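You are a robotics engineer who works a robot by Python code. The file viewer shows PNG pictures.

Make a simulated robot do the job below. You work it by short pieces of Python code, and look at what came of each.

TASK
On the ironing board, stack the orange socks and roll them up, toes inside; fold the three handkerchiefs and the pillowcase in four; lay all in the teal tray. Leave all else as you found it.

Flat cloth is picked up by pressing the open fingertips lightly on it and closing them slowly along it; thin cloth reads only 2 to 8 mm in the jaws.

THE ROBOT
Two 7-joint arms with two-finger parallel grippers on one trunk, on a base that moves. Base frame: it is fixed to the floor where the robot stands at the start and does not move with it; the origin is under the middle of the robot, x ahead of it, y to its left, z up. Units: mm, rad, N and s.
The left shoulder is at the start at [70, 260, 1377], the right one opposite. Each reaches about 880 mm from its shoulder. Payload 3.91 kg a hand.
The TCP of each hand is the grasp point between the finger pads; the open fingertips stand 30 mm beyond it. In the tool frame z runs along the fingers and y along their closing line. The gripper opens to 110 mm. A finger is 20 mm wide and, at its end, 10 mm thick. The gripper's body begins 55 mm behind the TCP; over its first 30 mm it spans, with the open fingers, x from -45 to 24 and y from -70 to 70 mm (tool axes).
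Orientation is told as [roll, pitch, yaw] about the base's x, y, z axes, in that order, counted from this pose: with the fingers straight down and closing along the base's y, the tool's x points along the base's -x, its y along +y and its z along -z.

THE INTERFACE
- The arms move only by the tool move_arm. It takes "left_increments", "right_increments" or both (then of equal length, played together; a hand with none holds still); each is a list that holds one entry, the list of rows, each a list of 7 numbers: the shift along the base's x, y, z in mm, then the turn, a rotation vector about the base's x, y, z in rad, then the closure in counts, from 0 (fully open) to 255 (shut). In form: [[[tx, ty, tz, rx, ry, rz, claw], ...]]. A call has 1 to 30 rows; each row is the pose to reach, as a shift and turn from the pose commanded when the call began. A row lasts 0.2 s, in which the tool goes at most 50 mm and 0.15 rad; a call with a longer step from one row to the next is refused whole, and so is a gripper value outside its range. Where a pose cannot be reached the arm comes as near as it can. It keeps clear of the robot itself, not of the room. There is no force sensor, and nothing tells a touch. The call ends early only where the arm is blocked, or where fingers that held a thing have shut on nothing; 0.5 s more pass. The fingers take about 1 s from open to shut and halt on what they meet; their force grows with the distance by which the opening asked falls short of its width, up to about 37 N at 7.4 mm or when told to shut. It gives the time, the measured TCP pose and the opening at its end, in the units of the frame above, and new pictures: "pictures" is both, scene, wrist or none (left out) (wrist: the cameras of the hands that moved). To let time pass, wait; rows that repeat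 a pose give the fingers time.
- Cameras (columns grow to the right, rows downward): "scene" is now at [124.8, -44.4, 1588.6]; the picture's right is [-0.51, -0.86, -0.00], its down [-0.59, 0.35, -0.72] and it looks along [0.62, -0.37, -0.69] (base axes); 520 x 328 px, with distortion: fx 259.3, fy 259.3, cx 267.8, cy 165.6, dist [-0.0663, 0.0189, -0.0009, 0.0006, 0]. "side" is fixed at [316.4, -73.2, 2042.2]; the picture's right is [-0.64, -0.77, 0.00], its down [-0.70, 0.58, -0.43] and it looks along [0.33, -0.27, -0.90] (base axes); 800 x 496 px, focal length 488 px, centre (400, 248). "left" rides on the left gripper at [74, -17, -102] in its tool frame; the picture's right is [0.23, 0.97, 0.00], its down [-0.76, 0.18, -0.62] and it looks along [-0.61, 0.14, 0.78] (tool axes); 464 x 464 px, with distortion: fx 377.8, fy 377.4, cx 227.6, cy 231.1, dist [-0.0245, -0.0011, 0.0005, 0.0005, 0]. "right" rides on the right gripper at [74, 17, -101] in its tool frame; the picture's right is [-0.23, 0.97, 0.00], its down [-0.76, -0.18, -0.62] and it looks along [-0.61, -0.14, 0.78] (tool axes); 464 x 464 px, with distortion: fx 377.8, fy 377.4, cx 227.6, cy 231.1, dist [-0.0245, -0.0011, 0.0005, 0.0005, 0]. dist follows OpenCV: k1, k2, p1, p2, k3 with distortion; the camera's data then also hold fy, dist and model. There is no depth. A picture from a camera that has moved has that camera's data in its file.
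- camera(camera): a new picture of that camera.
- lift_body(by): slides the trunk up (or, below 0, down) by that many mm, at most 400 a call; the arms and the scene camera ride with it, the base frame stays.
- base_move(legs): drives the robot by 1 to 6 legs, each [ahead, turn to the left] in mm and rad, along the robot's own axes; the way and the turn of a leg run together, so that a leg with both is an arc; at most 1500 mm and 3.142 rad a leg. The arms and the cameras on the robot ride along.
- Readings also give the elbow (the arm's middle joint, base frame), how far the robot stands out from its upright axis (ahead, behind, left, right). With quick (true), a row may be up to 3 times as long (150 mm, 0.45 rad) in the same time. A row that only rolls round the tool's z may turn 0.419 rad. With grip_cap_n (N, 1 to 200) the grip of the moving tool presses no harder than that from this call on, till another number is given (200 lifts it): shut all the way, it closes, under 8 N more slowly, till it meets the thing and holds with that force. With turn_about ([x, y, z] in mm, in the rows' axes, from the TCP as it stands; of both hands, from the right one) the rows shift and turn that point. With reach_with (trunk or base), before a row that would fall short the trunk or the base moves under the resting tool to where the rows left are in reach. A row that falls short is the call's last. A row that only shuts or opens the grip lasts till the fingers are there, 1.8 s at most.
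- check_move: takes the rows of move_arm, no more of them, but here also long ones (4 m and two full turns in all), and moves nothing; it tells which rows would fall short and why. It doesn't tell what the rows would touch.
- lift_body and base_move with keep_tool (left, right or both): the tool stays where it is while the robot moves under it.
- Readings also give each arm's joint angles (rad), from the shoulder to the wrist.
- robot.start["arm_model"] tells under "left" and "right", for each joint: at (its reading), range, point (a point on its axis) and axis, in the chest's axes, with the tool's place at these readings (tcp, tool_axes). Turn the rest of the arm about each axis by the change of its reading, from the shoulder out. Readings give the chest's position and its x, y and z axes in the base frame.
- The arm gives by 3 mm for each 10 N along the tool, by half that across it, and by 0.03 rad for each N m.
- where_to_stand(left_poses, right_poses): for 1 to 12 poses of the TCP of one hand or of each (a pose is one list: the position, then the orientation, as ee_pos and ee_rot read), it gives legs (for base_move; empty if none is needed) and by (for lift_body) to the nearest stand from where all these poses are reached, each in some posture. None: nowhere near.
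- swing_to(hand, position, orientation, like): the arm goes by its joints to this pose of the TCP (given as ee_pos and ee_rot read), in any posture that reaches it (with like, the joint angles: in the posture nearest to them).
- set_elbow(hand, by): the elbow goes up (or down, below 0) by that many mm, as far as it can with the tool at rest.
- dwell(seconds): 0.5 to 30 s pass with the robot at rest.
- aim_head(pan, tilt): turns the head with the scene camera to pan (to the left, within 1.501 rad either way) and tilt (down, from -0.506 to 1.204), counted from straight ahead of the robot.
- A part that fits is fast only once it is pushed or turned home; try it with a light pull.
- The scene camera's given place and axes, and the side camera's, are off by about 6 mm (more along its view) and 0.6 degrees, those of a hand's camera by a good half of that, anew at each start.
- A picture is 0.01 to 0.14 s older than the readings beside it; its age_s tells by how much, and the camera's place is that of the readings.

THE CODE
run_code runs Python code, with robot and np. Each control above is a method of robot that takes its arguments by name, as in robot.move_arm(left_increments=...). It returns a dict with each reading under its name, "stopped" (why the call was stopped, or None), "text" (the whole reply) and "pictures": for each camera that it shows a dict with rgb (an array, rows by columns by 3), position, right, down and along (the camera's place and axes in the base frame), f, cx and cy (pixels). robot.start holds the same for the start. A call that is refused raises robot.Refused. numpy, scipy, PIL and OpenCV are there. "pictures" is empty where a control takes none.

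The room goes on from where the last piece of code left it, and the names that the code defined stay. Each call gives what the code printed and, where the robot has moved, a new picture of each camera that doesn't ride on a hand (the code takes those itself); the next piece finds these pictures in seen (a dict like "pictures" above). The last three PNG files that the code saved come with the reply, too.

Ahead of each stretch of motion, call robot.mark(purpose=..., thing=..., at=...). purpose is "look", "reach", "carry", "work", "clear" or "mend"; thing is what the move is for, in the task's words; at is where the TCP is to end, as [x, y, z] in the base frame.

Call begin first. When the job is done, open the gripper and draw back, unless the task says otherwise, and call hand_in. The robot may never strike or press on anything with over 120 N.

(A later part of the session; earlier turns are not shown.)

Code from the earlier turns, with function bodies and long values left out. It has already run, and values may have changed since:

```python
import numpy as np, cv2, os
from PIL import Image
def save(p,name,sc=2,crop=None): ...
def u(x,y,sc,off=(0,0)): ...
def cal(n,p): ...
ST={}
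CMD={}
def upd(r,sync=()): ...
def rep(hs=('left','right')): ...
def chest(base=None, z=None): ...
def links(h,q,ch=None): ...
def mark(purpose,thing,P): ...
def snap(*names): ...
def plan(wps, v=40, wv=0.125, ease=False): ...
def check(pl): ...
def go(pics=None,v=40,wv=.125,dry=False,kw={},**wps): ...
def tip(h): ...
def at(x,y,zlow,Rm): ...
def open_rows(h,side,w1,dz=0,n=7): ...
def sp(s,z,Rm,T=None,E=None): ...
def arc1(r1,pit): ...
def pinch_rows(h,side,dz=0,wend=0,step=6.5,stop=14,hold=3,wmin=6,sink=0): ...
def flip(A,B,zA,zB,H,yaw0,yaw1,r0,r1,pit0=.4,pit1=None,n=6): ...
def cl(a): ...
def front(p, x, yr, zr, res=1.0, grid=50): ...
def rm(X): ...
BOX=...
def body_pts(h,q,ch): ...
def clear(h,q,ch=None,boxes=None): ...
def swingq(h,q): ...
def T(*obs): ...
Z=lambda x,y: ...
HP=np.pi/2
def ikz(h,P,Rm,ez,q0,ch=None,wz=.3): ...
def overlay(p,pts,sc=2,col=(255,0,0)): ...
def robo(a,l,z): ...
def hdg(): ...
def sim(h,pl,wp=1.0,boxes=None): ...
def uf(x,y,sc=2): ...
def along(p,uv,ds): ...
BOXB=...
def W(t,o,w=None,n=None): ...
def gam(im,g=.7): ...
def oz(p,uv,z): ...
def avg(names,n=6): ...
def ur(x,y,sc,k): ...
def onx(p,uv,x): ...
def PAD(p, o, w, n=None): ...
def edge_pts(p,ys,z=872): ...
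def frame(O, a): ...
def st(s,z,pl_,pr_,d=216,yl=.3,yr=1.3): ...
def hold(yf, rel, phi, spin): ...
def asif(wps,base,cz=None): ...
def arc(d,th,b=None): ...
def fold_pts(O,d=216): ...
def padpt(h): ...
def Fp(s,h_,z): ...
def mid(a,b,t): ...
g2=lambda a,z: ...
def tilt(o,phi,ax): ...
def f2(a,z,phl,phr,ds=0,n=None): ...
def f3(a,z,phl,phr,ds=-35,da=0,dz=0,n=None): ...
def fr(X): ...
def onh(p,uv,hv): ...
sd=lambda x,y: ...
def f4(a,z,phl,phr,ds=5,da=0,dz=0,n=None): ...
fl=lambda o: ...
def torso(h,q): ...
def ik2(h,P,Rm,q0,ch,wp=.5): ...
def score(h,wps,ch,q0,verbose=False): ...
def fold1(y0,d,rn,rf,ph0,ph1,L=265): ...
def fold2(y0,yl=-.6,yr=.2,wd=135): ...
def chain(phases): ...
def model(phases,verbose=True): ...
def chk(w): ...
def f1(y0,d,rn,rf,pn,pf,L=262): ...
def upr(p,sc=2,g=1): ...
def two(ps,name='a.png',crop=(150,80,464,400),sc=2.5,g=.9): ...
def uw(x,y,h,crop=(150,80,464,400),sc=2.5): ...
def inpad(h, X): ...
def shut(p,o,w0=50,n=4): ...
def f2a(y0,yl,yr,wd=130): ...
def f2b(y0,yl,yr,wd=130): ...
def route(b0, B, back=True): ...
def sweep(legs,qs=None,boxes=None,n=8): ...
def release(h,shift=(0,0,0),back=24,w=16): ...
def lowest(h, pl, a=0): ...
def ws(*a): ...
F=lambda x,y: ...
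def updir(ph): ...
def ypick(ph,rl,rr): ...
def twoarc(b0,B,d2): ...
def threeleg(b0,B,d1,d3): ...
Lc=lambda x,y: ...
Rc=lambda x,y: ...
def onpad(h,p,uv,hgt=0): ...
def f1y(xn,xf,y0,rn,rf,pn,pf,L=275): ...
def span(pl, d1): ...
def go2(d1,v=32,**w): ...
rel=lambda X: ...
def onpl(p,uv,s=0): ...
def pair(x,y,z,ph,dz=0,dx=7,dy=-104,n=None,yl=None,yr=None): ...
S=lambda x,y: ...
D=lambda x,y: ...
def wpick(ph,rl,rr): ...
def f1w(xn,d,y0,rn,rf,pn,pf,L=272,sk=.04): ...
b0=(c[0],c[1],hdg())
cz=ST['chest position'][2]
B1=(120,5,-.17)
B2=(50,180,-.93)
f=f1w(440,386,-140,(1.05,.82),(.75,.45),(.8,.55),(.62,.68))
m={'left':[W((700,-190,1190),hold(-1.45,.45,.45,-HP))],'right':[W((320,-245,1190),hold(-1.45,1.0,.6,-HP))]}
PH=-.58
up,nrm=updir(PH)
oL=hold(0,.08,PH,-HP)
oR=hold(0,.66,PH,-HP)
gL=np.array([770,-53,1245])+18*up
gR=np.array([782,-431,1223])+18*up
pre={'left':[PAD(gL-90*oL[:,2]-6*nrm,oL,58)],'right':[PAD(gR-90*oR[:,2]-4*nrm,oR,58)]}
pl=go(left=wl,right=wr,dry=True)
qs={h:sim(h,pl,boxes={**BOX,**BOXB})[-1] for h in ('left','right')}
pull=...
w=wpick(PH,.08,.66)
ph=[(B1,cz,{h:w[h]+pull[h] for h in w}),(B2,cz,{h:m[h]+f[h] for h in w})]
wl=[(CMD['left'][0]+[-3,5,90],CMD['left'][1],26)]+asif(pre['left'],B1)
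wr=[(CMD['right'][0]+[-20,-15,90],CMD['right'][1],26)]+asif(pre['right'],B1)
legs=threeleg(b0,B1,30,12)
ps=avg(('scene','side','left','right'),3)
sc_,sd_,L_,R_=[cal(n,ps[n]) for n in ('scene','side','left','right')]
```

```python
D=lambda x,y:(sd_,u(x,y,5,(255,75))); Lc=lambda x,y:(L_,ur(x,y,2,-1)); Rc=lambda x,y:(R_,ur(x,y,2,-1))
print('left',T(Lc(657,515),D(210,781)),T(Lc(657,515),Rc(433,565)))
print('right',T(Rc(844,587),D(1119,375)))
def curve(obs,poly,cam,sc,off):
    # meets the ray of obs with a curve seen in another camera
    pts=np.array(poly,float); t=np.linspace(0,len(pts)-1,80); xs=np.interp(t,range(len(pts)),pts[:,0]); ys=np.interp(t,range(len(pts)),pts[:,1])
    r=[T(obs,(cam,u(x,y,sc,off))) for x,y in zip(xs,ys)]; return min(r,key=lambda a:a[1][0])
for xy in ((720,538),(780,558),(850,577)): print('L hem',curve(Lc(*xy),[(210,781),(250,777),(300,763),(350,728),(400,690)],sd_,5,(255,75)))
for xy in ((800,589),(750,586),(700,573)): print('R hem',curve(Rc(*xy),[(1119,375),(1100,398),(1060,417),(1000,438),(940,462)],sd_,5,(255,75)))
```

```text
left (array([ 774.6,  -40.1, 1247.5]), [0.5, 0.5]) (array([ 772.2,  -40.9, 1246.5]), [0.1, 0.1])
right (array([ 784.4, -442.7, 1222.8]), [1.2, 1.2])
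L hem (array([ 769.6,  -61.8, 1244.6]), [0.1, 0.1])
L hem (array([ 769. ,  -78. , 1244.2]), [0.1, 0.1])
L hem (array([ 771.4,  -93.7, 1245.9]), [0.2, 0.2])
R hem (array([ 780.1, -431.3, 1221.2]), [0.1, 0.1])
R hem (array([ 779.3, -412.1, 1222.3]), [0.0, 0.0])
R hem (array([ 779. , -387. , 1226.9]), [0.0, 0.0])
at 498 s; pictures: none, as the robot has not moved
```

```python
gL=np.array([771,-52,1245.3])+20*up; gR=np.array([781,-429,1221.3])+18*up
wl=[PAD(gL-35*oL[:,2]-11*nrm,oL,56,2),PAD(gL-11*nrm,oL,54,2)]; wr=[PAD(gR-40*oR[:,2]-11*nrm,oR,56),PAD(gR-11*nrm,oR,54)]
wl2=[PAD(gL-3*nrm,oL,46,2)]+shut(gL-1.5*nrm,oL,n=3); wr2=[PAD(gR-3*nrm,oR,46,2)]+shut(gR-1.5*nrm,oR,n=3)
pl=go(left=wl+wl2,right=wr+wr2,dry=True); sim('left',pl,boxes=BOXB); sim('right',pl,boxes=BOXB)
mark('reach','pillowcase',gR-30*oR[:,2])
go(left=wl,right=wr)
ps=avg(('left','right'),2); two(ps); L2,R2=cal('left',ps['left']),cal('right',ps['right'])
print(inpad('left',(773.5,-40.5,1247)),inpad('right',(784.5,-443,1222.7)))
```

```text
12 rows: every row is in reach
left model end q [ 0.5  -0.21 -0.82  1.27  1.07  0.29  1.56] err 0.0 clear {'board': 149, 'iron': 330, 'rail': 63, 'wall': 55, 'coat': 256, 'side': 739, 'plug': 498} elbow [ 403.  121. 1101.]
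right model end q [ 0.89  0.6  -1.11  0.72  0.66  1.04 -0.36] err 0.0 clear {'board': 170, 'iron': 21, 'rail': 87, 'wall': 46, 'coat': 713, 'side': 260, 'plug': 89} elbow [ 372. -491. 1215.]
left pos [ 753.6  -54.  1253.2] err [-0.3  0.4 -0.1] rot err [-0.003 -0.001 -0.002] w 55.1 q [ 0.54 -0.16 -0.95  1.33  1.19  0.18  1.56] elbow [ 419.  134. 1103.]
right pos [ 766.2 -446.8 1232.1] err [-1.2  0.6  0.5] rot err [-0.001  0.003  0.   ] w 54.8 q [ 0.93  0.67 -1.34  0.81  0.91  0.89 -0.18] elbow [ 369. -512. 1229.]
t 500.4 stopped None chest z 1410.9
[15.8 12.4 11.5] [19.6 -3.3  9.6]
at 500 s; pictures: scene, side, a.png
```

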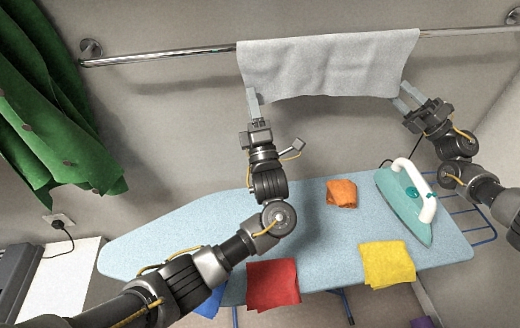

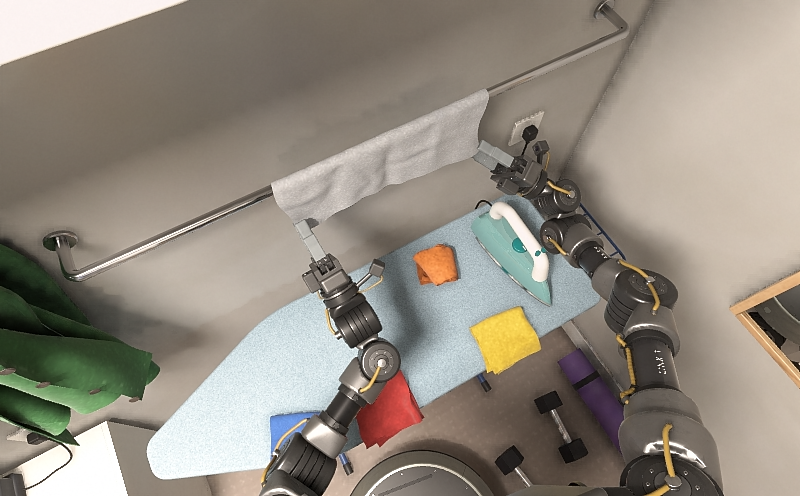

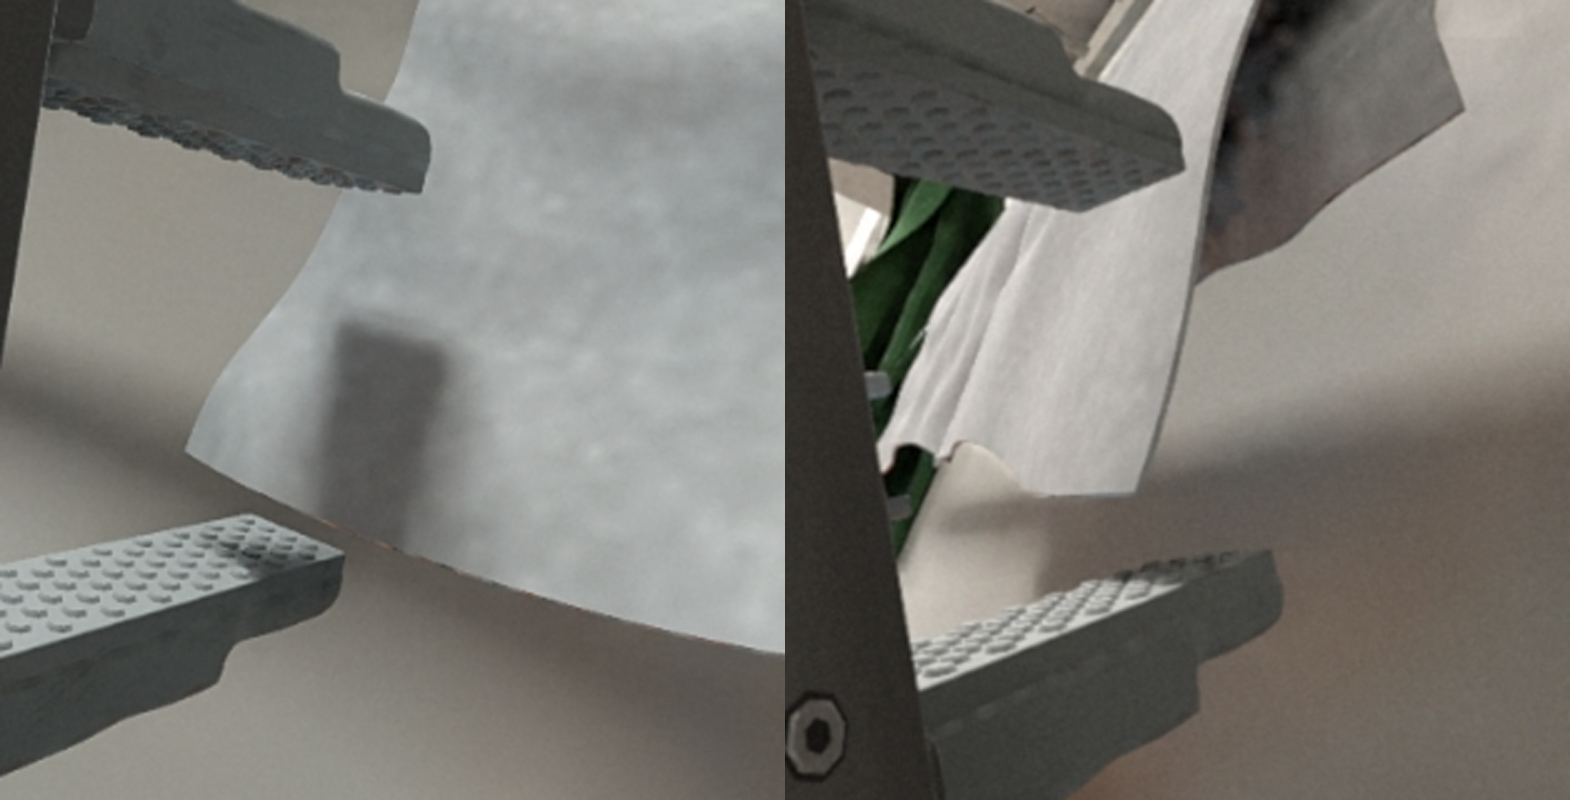

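```python
go(left=wl2,right=wr2)
ps=avg(('left','right'),2); two(ps)
```

```text
left pos [ 762.8  -54.3 1239.7] err [-0.2  0.1  0.2] rot err [-0.001 -0.001 -0.002] w 1.9 q [ 0.54 -0.18 -0.92  1.26  1.17  0.22  1.61] elbow [ 418.  129. 1104.]
right pos [ 776.1 -446.8 1218.2] err [-0.4  0.6  0.4] rot err [-0.     0.001 -0.001] w 1.9 q [ 0.91  0.59 -1.24  0.67  0.88  0.99 -0.18] elbow [ 383. -489. 1217.]
t 503.1 stopped None chest z 1410.9
at 504 s; pictures: scene, side, a.png
```

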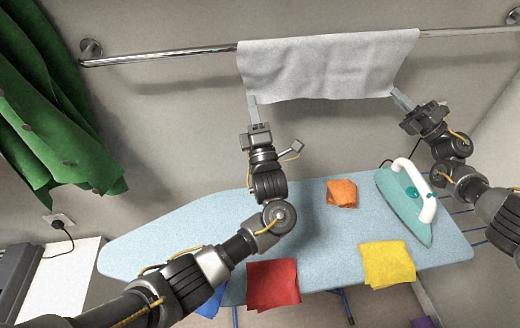

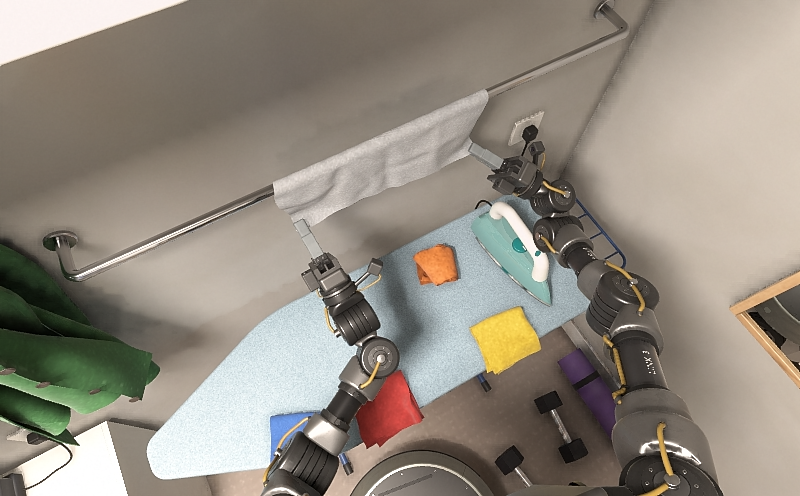

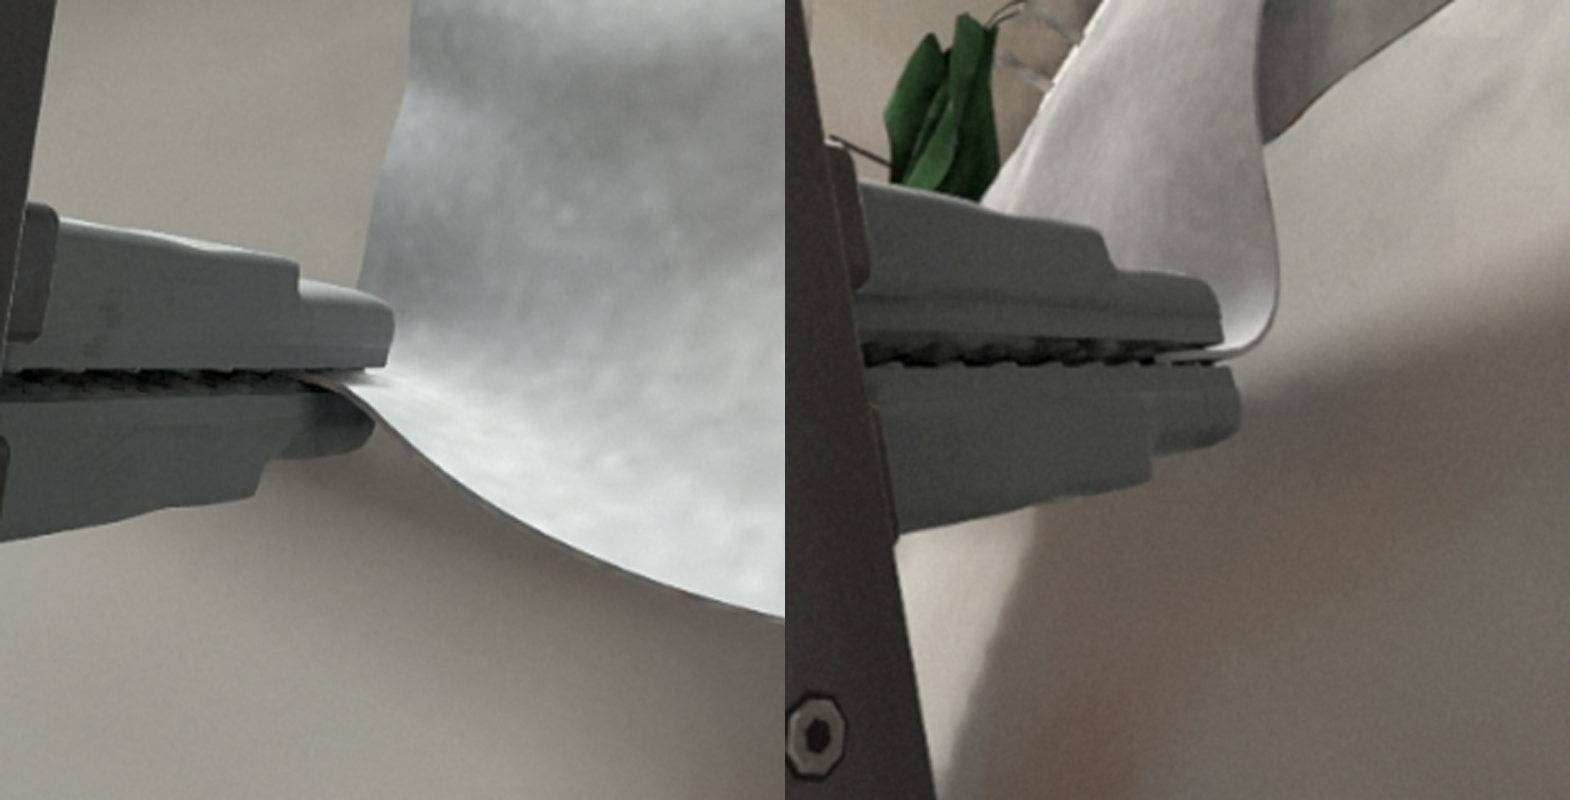

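```python
wl=[W((720,-47,1250),hold(0,0,-.45,-HP)),W((640,-10,1230),hold(-.12,-.25,.1,-HP))]; wr=[W((712,-427,1238),hold(0,.66,-.45,-HP)),W((590,-388,1230),hold(-.12,.75,.1,-HP))]
pl=span(plan(dict(left=wl,right=wr),26),381); print(check(pl)); sim('left',pl,boxes=BOXB); sim('right',pl,boxes=BOXB)
mark('carry','pillowcase',wr[-1][0])
go2(381,v=26,left=wl,right=wr)
ps=snap('scene','side'); save(ps['scene'],'a.png',4,(190,60,470,280))
```

```text
every row is in reach
left model end q [ 0.14 -0.07 -0.83  2.39  1.02 -0.83  0.85] err 0.0 clear {'board': 139, 'iron': 344, 'rail': 82, 'wall': 74, 'coat': 250, 'side': 746, 'plug': 508} elbow [ 292.  191. 1042.]
right model end q [ 0.88  1.42 -1.42  2.07  0.29  0.19 -0.29] err 0.0 clear {'board': 178, 'iron': 29, 'rail': 102, 'wall': 68, 'coat': 712, 'side': 213, 'plug': 104} elbow [ 151. -636. 1359.]
left pos [ 611.3    1.1 1233.8] err [-0.9  0.4  0.9] rot err [ 0.    -0.001  0.002] w 1.9 q [ 0.22 -0.01 -0.96  2.41  1.21 -0.81  0.81] elbow [ 324.  205. 1045.]
right pos [ 564.9 -405.5 1233.3] err [-1.  -0.   1.1] rot err [ 0.003  0.002 -0.   ] w 1.9 q [ 1.16  1.44 -1.75  2.09  0.36  0.18 -0.28] elbow [ 159. -640. 1373.]
t 506.8 stopped None chest z 1410.7
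at 508 s; pictures: scene, side, a.png
```

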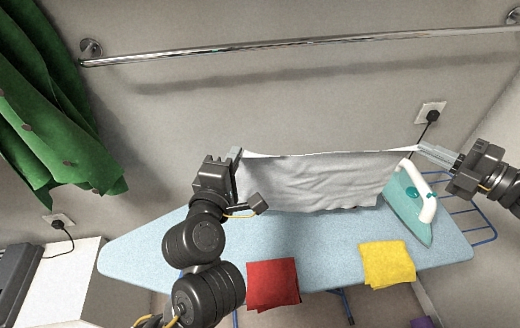

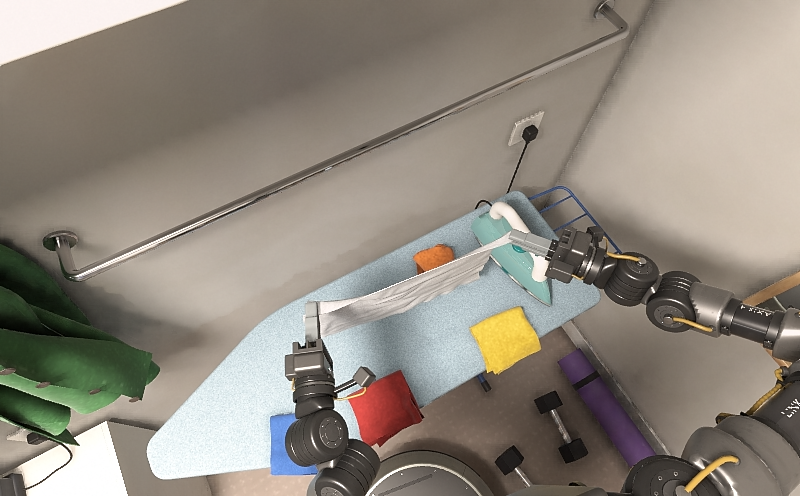

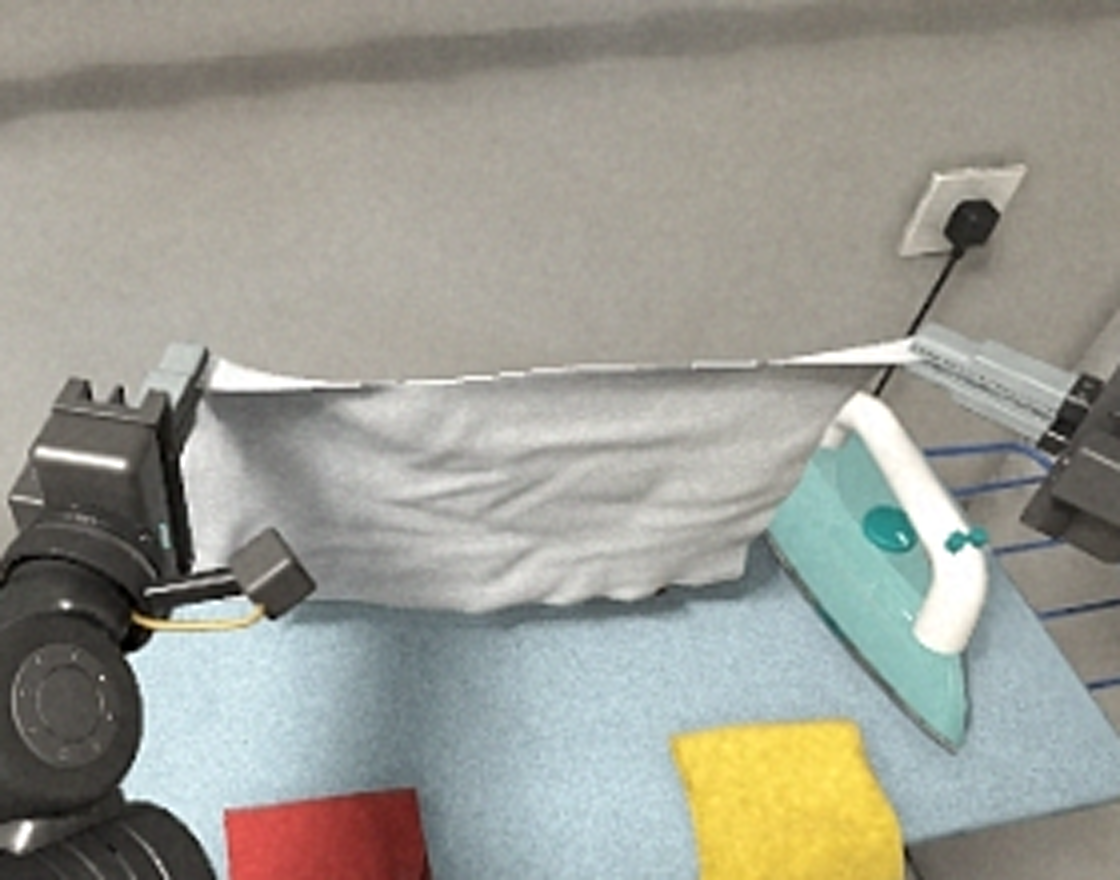

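```python
c,_=chest(); b0=(c[0],c[1],hdg()); B2=(48,172,-.94)
legs=[[0,-1.17-b0[2]]]; b=arc(*legs[0],b0); legs=[[0,float(np.arctan2(b0[1]-B2[1],b0[0]-B2[0])-b0[2])]]; legs+=[[-float(np.hypot(b0[0]-B2[0],b0[1]-B2[1])),0],[0,float(B2[2]-b0[2]-legs[0][1])]]
print(legs); sweep(legs)
for ez in (1270,1220,1180):
    q,e=ikz('right',*CMD['right'],ez,ST['right_joint angles']); print(ez,q.round(2),round(e,1),links('right',q)[1].round()); sweep(legs,{'left':np.array(ST['left_joint angles']),'right':q})
ps=avg(('scene','side'),3); sc_,sd_=cal('scene',ps['scene']),cal('side',ps['side'])
save(sc_,'a.png',6,(210,125,450,235)); save(sd_,'b.png',6,(295,215,545,355))
```

```text
[[0, -1.00763811075671], [-178.22300126236397, 0], [0, 0.23263811075671015]]
end [ 48.   172.    -0.94] {'shelf': (42, 'right'), 'tray': (20, 'right'), 'dehum': (556, 'right'), 'board': (108, 'left'), 'iron': (142, 'right'), 'rail': (167, 'left'), 'wall': (228, 'left'), 'coat': (274, 'left'), 'side': (212, 'right'), 'plug': (350, 'right')}
1270 [ 0.02  1.21 -0.23  2.07 -0.17  0.2  -0.37] 0.0 [ 118. -612. 1270.]
end [ 48.   172.    -0.94] {'shelf': (-8, 'right'), 'tray': (8, 'right'), 'dehum': (508, 'right'), 'board': (108, 'left'), 'iron': (139, 'right'), 'rail': (167, 'left'), 'wall': (228, 'left'), 'coat': (274, 'left'), 'side': (216, 'right'), 'plug': (344, 'right')}
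1220 [-0.02  1.04  0.    2.07 -0.43  0.18 -0.42] 0.0 [ 116. -587. 1220.]
end [ 48.   172.    -0.94] {'shelf': (23, 'right'), 'tray': (48, 'right'), 'dehum': (495, 'right'), 'board': (108, 'left'), 'iron': (139, 'right'), 'rail': (167, 'left'), 'wall': (228, 'left'), 'coat': (274, 'left'), 'side': (216, 'right'), 'plug': (344, 'right')}
1180 [ 0.    0.9   0.16  2.06 -0.66  0.16 -0.47] 0.0 [ 125. -561. 1180.]
end [ 48.   172.    -0.94] {'shelf': (68, 'right'), 'tray': (94, 'right'), 'dehum': (493, 'right'), 'board': (108, 'left'), 'iron': (139, 'right'), 'rail': (167, 'left'), 'wall': (228, 'left'), 'coat': (274, 'left'), 'side': (216, 'right'), 'plug': (344, 'right')}
at 510 s; pictures: a.png, b.png
```

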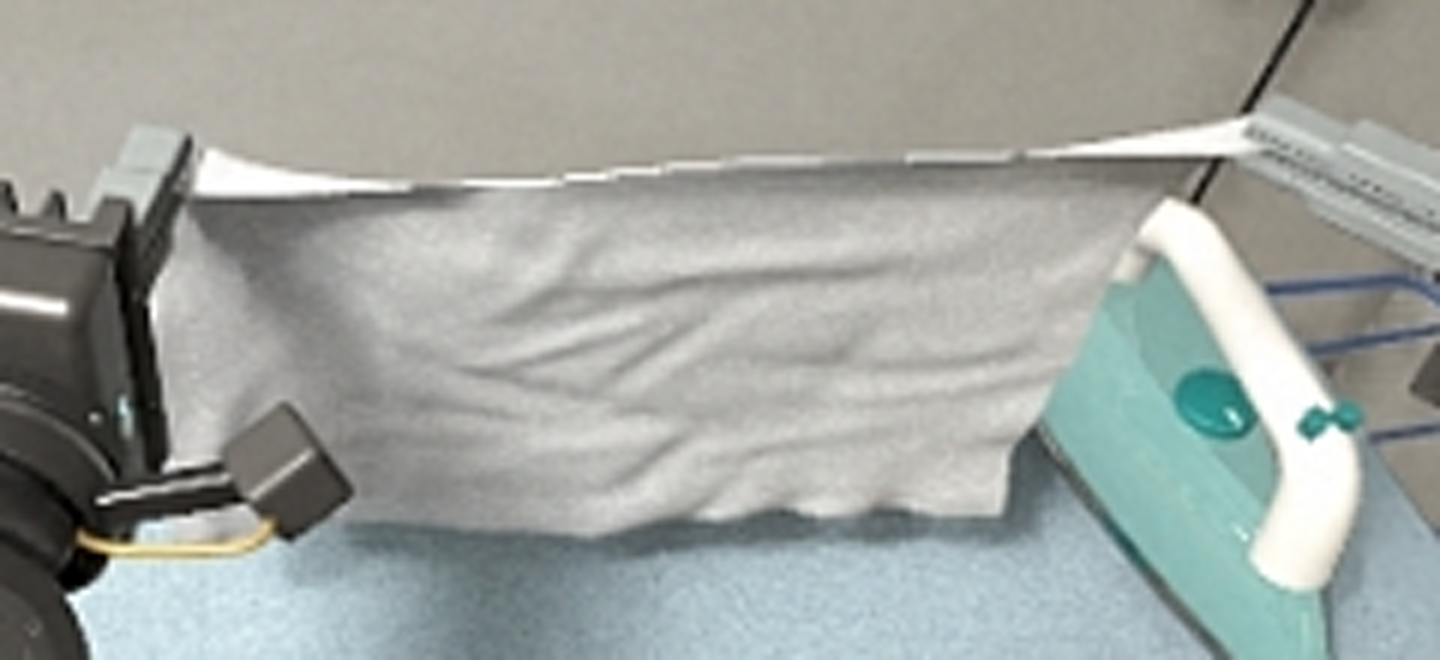

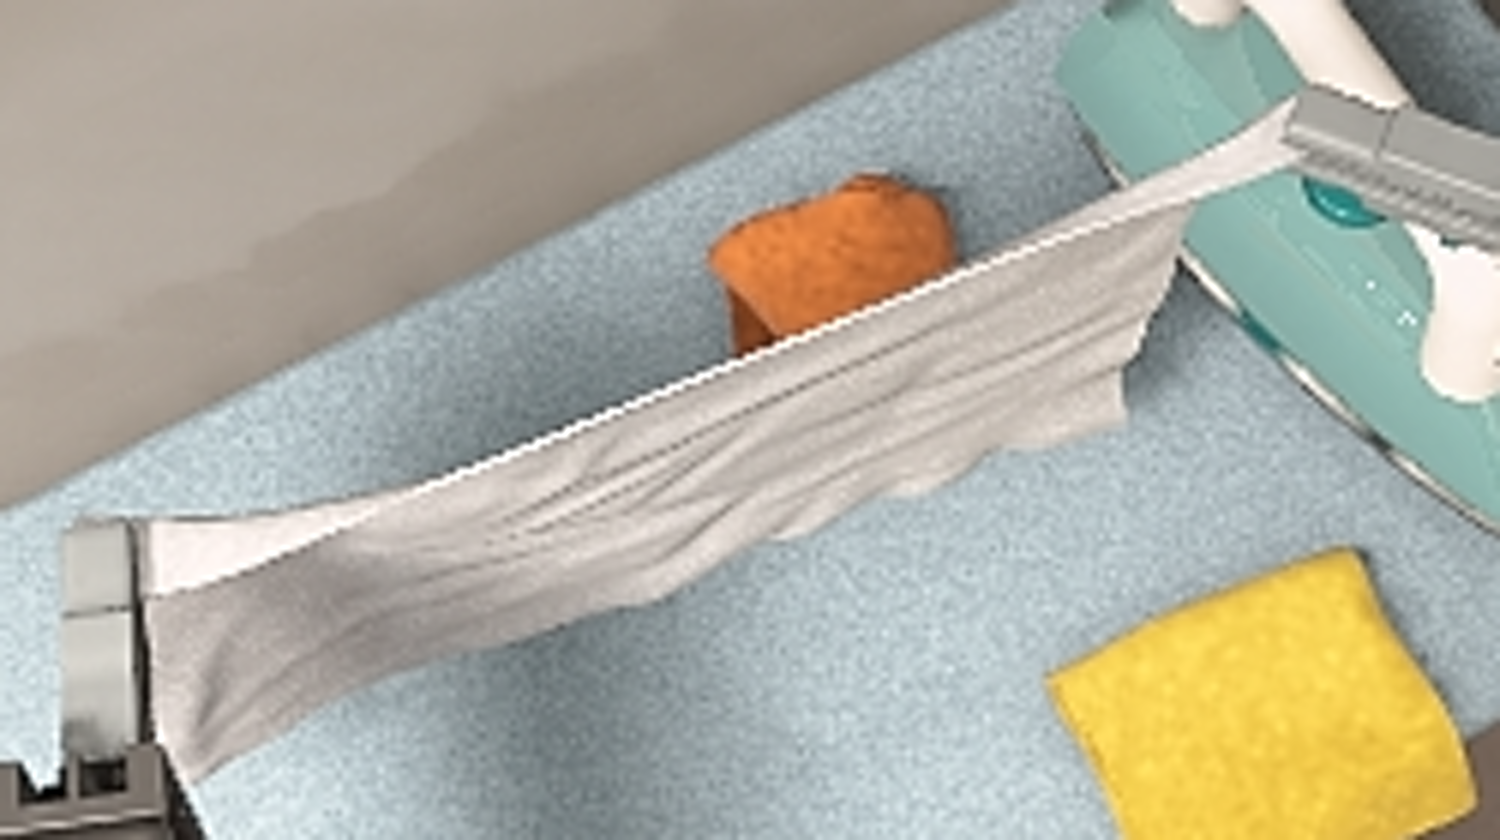

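```python
S=lambda x,y:(sc_,u(x,y,6,(210,125))); D=lambda x,y:(sd_,u(x,y,6,(295,215)))
a,b=tip('right'),tip('left'); e1=(b-a)*[1,1,0]; e1/=np.linalg.norm(e1); e2=np.array([e1[1],-e1[0],0])
print('left tip',rel(b))
for n,(p,q) in dict(br=((1003,513),(1127,420)),kink=((1010,447),(1122,368)),mid=((597,535),(650,602)),bl=((170,535),(195,782))).items():
    X,e=T(S(*p),D(*q)); print(n,X,e,rel(X))
for xy in ((150,300),(165,450)): print(xy,onpl(*S(*xy),-10),onpl(*S(*xy),10))
for xy in ((1170,200),(1100,310),(1045,410)): print(xy,onpl(*S(*xy),0),onpl(*S(*xy),20))
p2=snap('left','right'); Image.fromarray(np.hstack([upr(p2['left'],1.6),upr(p2['right'],1.6)])).save('c.png')
```

```text
left tip [381.5   0.   -0.2]
br [ 597.4 -382.6  959.7] [0.3, 0.3] [   6.3    7.6 -271.4]
kink [ 604.8 -374.8 1007.6] [0.8, 0.8] [  15.    13.9 -223.5]
mid [ 622.6 -184.   952.7] [2.0, 2.0] [ 206.5    6.5 -278.4]
bl [627.9   9.  998.8] [7.8, 7.8] [ 398.5  -13.6 -232.3]
(150, 300) [397.8 -10.  -71. ] [401.8  10.  -95.4]
(165, 450) [ 402.5  -10.  -171.9] [ 406.6   10.  -201.8]
(1170, 200) [ 17.   -0.  -38.8] [  0.9  20.  -60.8]
(1100, 310) [  20.5   -0.  -103.8] [   4.6   20.  -129.2]
(1045, 410) [  20.2   -0.  -173.3] [   4.2   20.  -202.4]
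at 510 s; pictures: c.png
```

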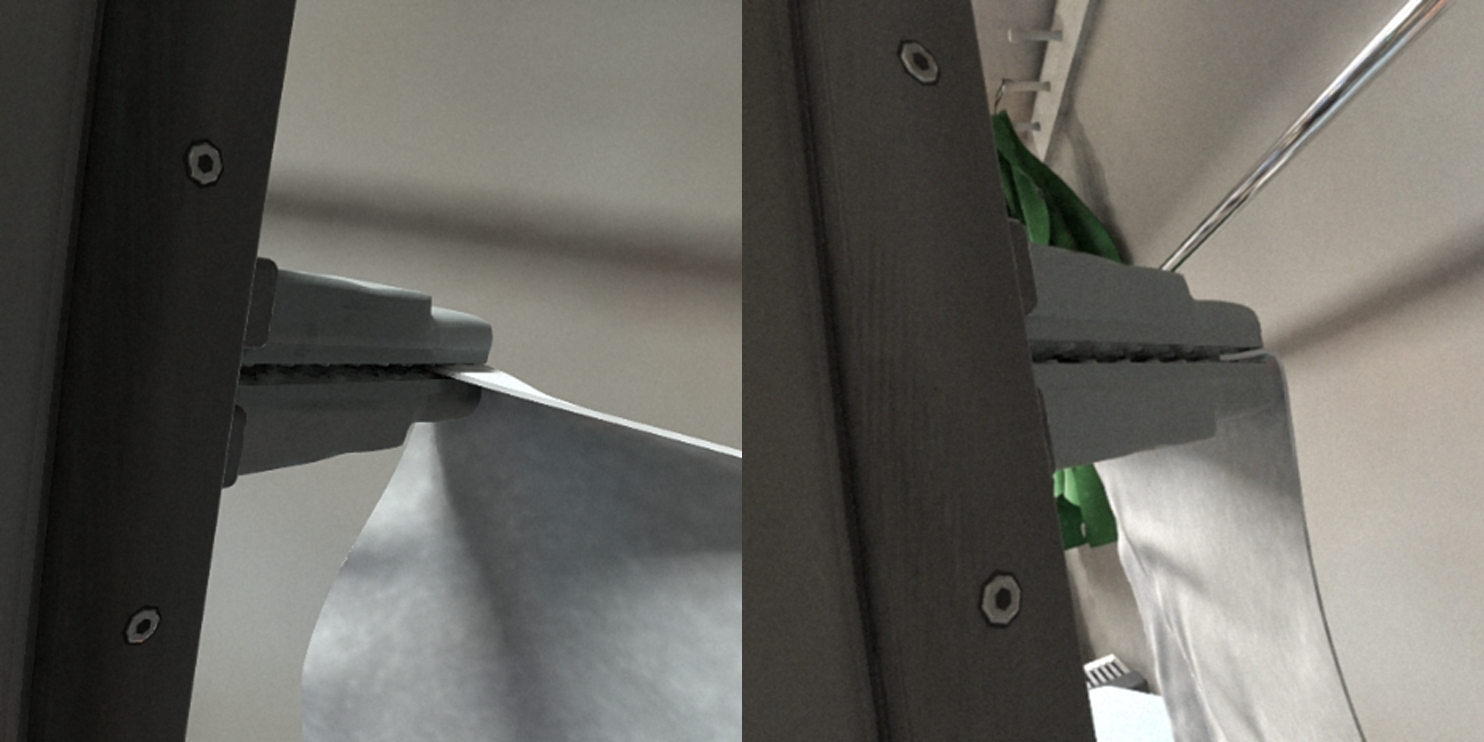

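```python
mark('carry','pillowcase',(400,-120,1185))
upd(robot.set_elbow(hand='right',by=-200),('left','right')); rep(); sweep(legs); print(np.linalg.norm(tip('left')-tip('right')))
```

```text
left pos [ 610.8    1.8 1233.9] err [0. 0. 0.] rot err [0. 0. 0.] w 1.9 q [ 0.22 -0.01 -0.96  2.41  1.21 -0.81  0.81] elbow [ 322.  206. 1045.]
right pos [ 564.6 -405.1 1232.9] err [0. 0. 0.] rot err [0. 0. 0.] w 1.9 q [-0.02  0.88  0.2   2.09 -0.69  0.15 -0.46] elbow [ 126. -558. 1174.]
t 513.4 stopped None chest z 1410.9
end [ 48.   172.    -0.94] {'shelf': (74, 'right'), 'tray': (101, 'right'), 'dehum': (489, 'right'), 'board': (108, 'left'), 'iron': (142, 'right'), 'rail': (167, 'left'), 'wall': (228, 'left'), 'coat': (274, 'left'), 'side': (222, 'right'), 'plug': (351, 'right')}
381.7216600907821
at 514 s; pictures: scene, side
```

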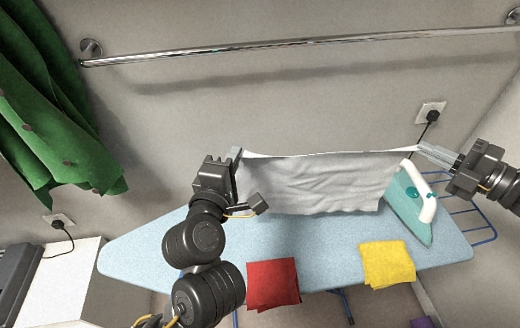

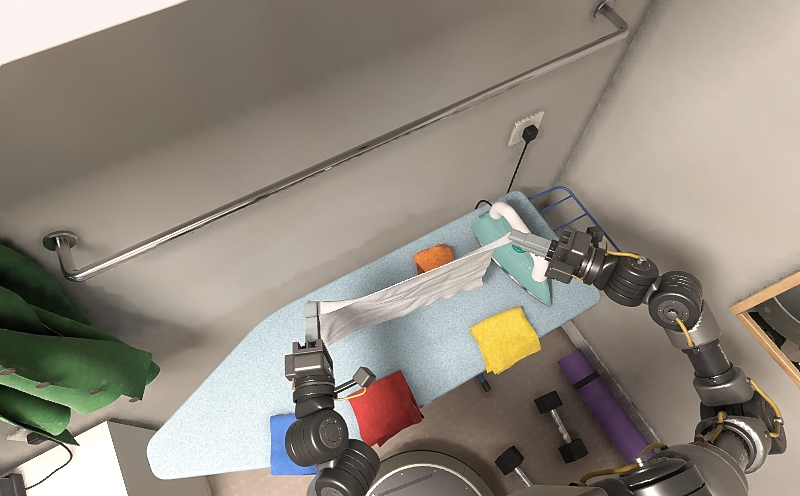

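```python
import inspect
print(legs)
print(BOX); print(BOXB)
rep()
```

```text
[[0, -1.00763811075671], [-178.22300126236397, 0], [0, 0.23263811075671015]]
{'shelf': ((-920, -700, 1262), (-525, 385, 1284)), 'tray': ((-820, -375, 1285), (-540, 102, 1325)), 'dehum': ((-850, 380, 820), (-620, 640, 1150))}
{'board': ((430, -660, 855), (806, 450, 881)), 'iron': ((485, -610, 880), (795, -465, 1030)), 'rail': ((770, -720, 1368), (870, 290, 1398)), 'wall': ((866, -1000, 0), (900, 1000, 2500)), 'coat': ((640, 330, 1090), (870, 700, 1800)), 'side': ((-900, -1000, 0), (900, -908, 2500)), 'plug': ((815, -690, 1050), (870, -635, 1110))}
left pos [ 610.8    1.8 1233.9] err [0. 0. 0.] rot err [0. 0. 0.] w 1.9 q [ 0.22 -0.01 -0.96  2.41  1.21 -0.81  0.81] elbow [ 322.  206. 1045.]
right pos [ 564.6 -405.1 1232.9] err [0. 0. 0.] rot err [0. 0. 0.] w 1.9 q [-0.02  0.88  0.2   2.09 -0.69  0.15 -0.46] elbow [ 126. -558. 1174.]
t 513.4 stopped None chest z 1410.9
at 514 s; pictures: none, as the robot has not moved
```

```python
ps=snap('scene','side','left','right')
save(ps['scene'],'a.png',2)
save(ps['side'],'b.png',1.5)
two(ps,'c.png',(0,0,464,464),1.4)
sweep(legs)
```

```text
end [ 48.   172.    -0.94] {'shelf': (74, 'right'), 'tray': (101, 'right'), 'dehum': (489, 'right'), 'board': (108, 'left'), 'iron': (142, 'right'), 'rail': (167, 'left'), 'wall': (228, 'left'), 'coat': (274, 'left'), 'side': (222, 'right'), 'plug': (351, 'right')}
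at 514 s; pictures: a.png, b.png, c.png
```

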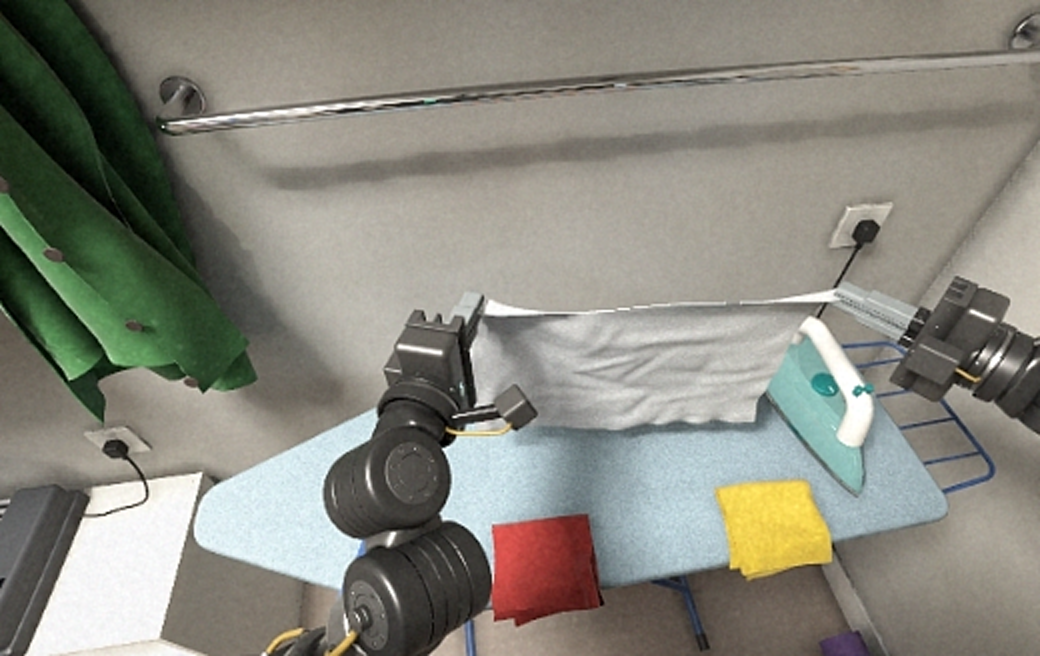

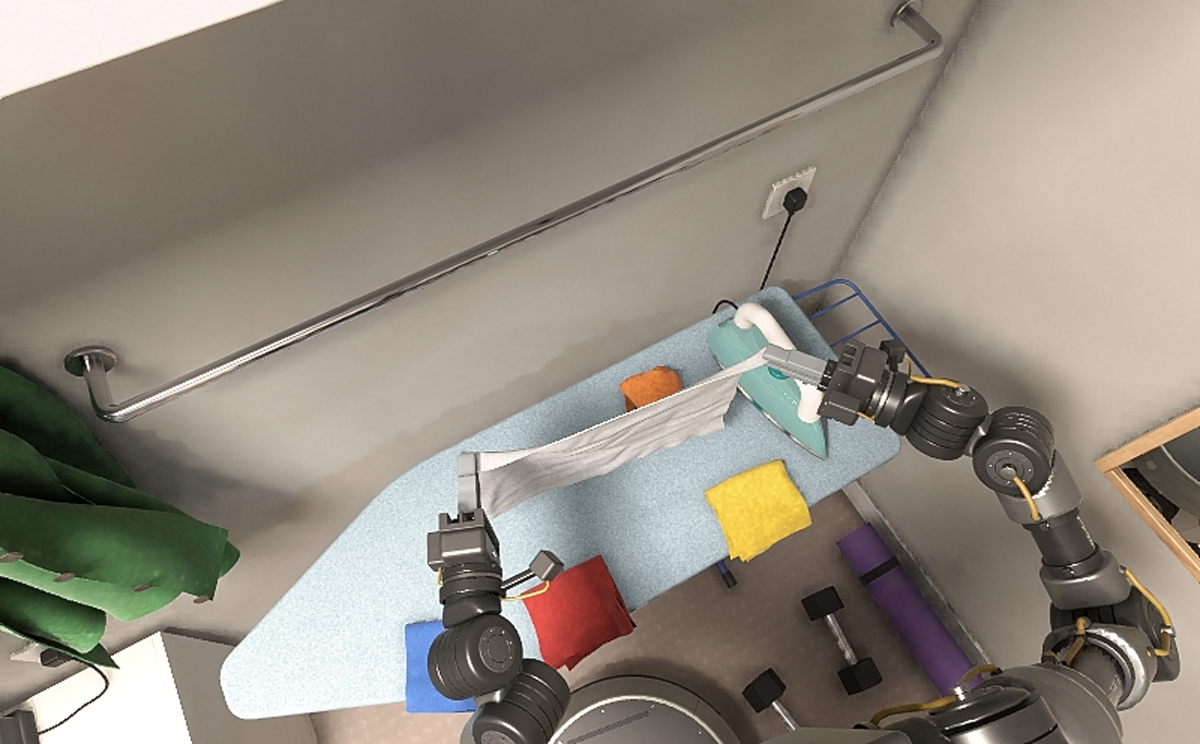

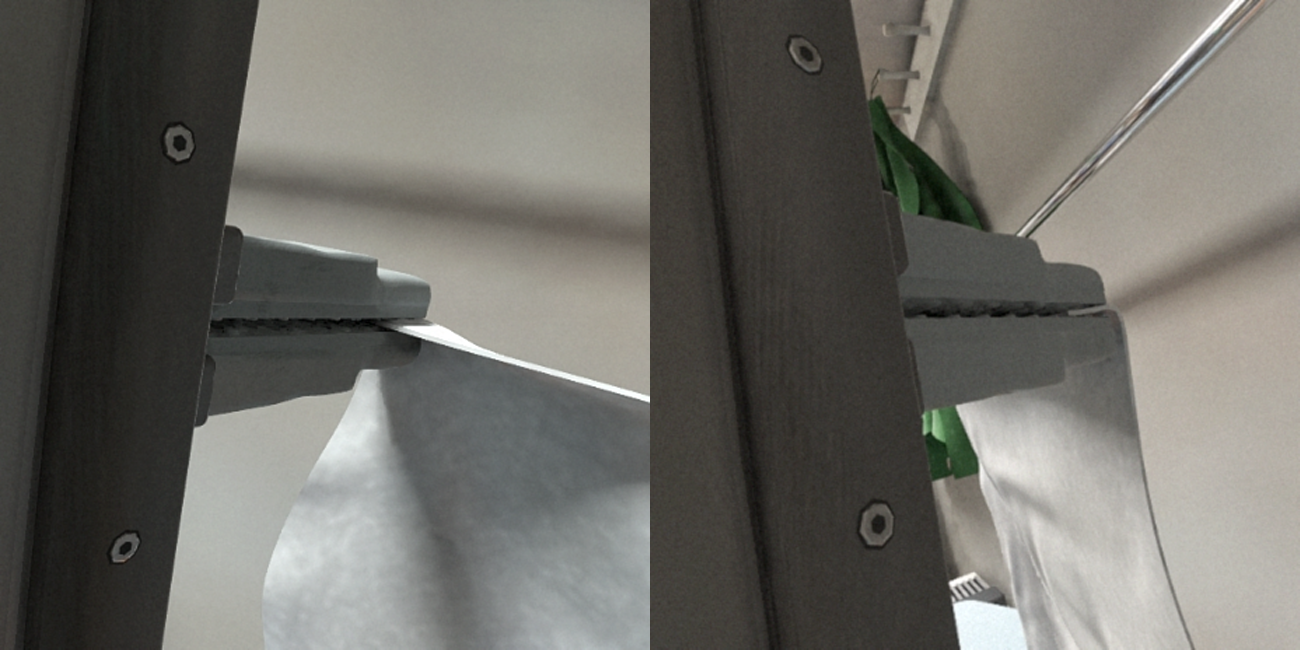

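```python
mark('carry','pillowcase',(414,-128,1170))
r=upd(robot.base_move(legs=legs),('left','right')); rep(); print(chest()[0],hdg(), tip('left'),tip('right'))
```

```text
left pos [ 394.4 -181.7 1234.3] err [0. 0. 0.] rot err [0. 0. 0.] w 1.9 q [ 0.22 -0.01 -0.95  2.41  1.21 -0.81  0.81] elbow [ 338.  166. 1045.]
right pos [  72.8 -434.7 1233.8] err [0. 0. 0.] rot err [0. 0. 0.] w 1.9 q [-0.02  0.88  0.2   2.09 -0.69  0.15 -0.46] elbow [-344. -231. 1174.]
t 519.3 stopped None chest z 1410.8
[  53.4681  170.6236 1410.8   ] -0.9570000000000001 [ 406.2245 -209.0773 1231.4313] [ 102.3541 -439.4509 1231.6238]
at 520 s; pictures: scene, side
```

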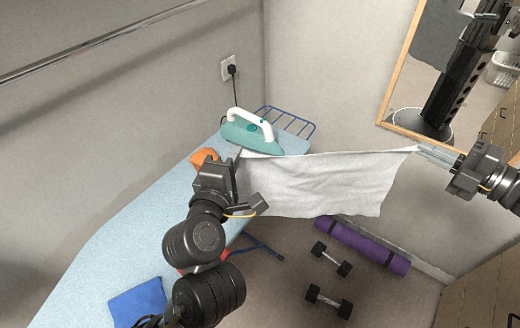

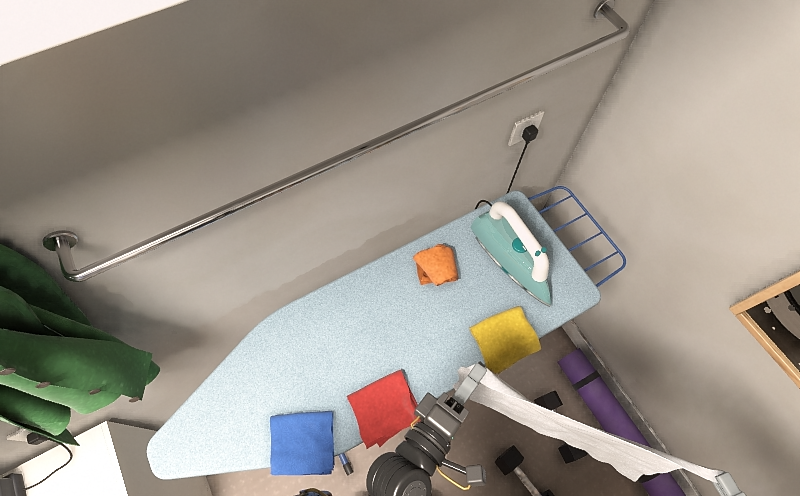

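```python
xn=410; sk=.04
wl=[W((700,-190,1200),hold(-1.45,.45,.45,-HP)), W((xn+381,-113,1175),hold(-HP+sk,.75,.62,-HP))]
wr=[W((320,-245,1200),hold(-1.45,1.0,.6,-HP)), W((xn,-128,1175),hold(-HP+sk,1.05,.8,-HP))]
pl=span(plan({'left':wl,'right':wr},32),381); print(len(pl['left']),check(pl))
for h in ('left','right'):
    qs=sim(h,pl,boxes=BOXB)
    for i in range(0,len(qs),2):
        P,o,_=pl[h][i]; print(i,(P+30*o[:,2]).round(),qs[i].round(2),links(h,qs[i])[1].round())
```

```text
15 right hand would fall short: row 14, 15 (row 14: the arm would meet the robot's body; short by 20.0 mm and 0.035 rad; the last pose is in reach with the trunk moved by -150.0 mm; with reach_with the robot looks for a place from which the rows are in reach)
left model end q [ 0.34  0.54 -0.01  1.96 -0.36 -1.18  1.95] err 0.0 clear {'board': 117, 'iron': 305, 'rail': 79, 'wall': 67, 'coat': 40, 'side': 689, 'plug': 456} elbow [ 545.  262. 1115.]
0 [ 443. -209. 1230.] [ 0.21  0.01 -0.8   2.4   1.08 -0.92  0.86] [ 347.  170. 1045.]
2 [ 511. -207. 1225.] [ 0.29  0.19 -0.68  2.35  0.9  -1.08  1.13] [ 424.  185. 1058.]
4 [ 572. -204. 1219.] [ 0.42  0.52 -0.7   2.27  0.5  -1.17  1.78] [ 538.  231. 1112.]
6 [ 627. -200. 1212.] [ 0.47  0.65 -0.5   2.18 -0.2  -1.15  2.4 ] [ 579.  253. 1146.]
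8 [ 676. -194. 1204.] [ 0.45  0.55 -0.21  2.08 -0.61 -1.12  2.48] [ 560.  234. 1130.]
10 [ 720. -183. 1196.] [ 0.44  0.45 -0.05  1.99 -0.67 -1.15  2.3 ] [ 541.  216. 1116.]
12 [ 758. -153. 1186.] [ 0.4   0.47 -0.    1.96 -0.53 -1.17  2.1 ] [ 539.  231. 1112.]
14 [ 791. -113. 1175.] [ 0.34  0.54 -0.01  1.96 -0.36 -1.18  1.95] [ 545.  262. 1115.]
right model end q [ 0.15 -0.27 -1.08  2.19  1.11 -1.07 -1.71] err 0.0 clear {'board': 266, 'iron': 314, 'rail': 391, 'wall': 449, 'coat': 461, 'side': 413, 'plug': 619} elbow [  23.  -18. 1059.]
0 [ 127. -422. 1230.] [ 0.03  0.84  0.13  2.16 -0.69  0.02 -0.39] [-330. -231. 1163.]
2 [ 174. -386. 1225.] [ 0.12  0.75 -0.    2.29 -0.71 -0.26 -0.27] [-294. -236. 1140.]
4 [ 219. -347. 1219.] [ 0.21  0.65 -0.17  2.38 -0.72 -0.54 -0.15] [-247. -243. 1119.]
6 [ 262. -307. 1212.] [ 0.31  0.52 -0.36  2.42 -0.72 -0.83 -0.07] [-192. -245. 1102.]
8 [ 302. -266. 1204.] [ 0.35  0.36 -0.52  2.42 -0.66 -1.09 -0.07] [-130. -225. 1082.]
10 [ 341. -223. 1196.] [ 0.14 -0.04 -0.45  2.37 -0.46 -1.23 -0.6 ] [ -51.  -84. 1041.]
12 [ 377. -176. 1186.] [ 0.03 -0.28 -0.79  2.3   0.7  -1.17 -1.68] [   2.    8. 1054.]
14 [ 410. -128. 1175.] [ 0.15 -0.27 -1.08  2.19  1.11 -1.07 -1.71] [  23.  -18. 1059.]
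at 523 s; pictures: scene, side
```

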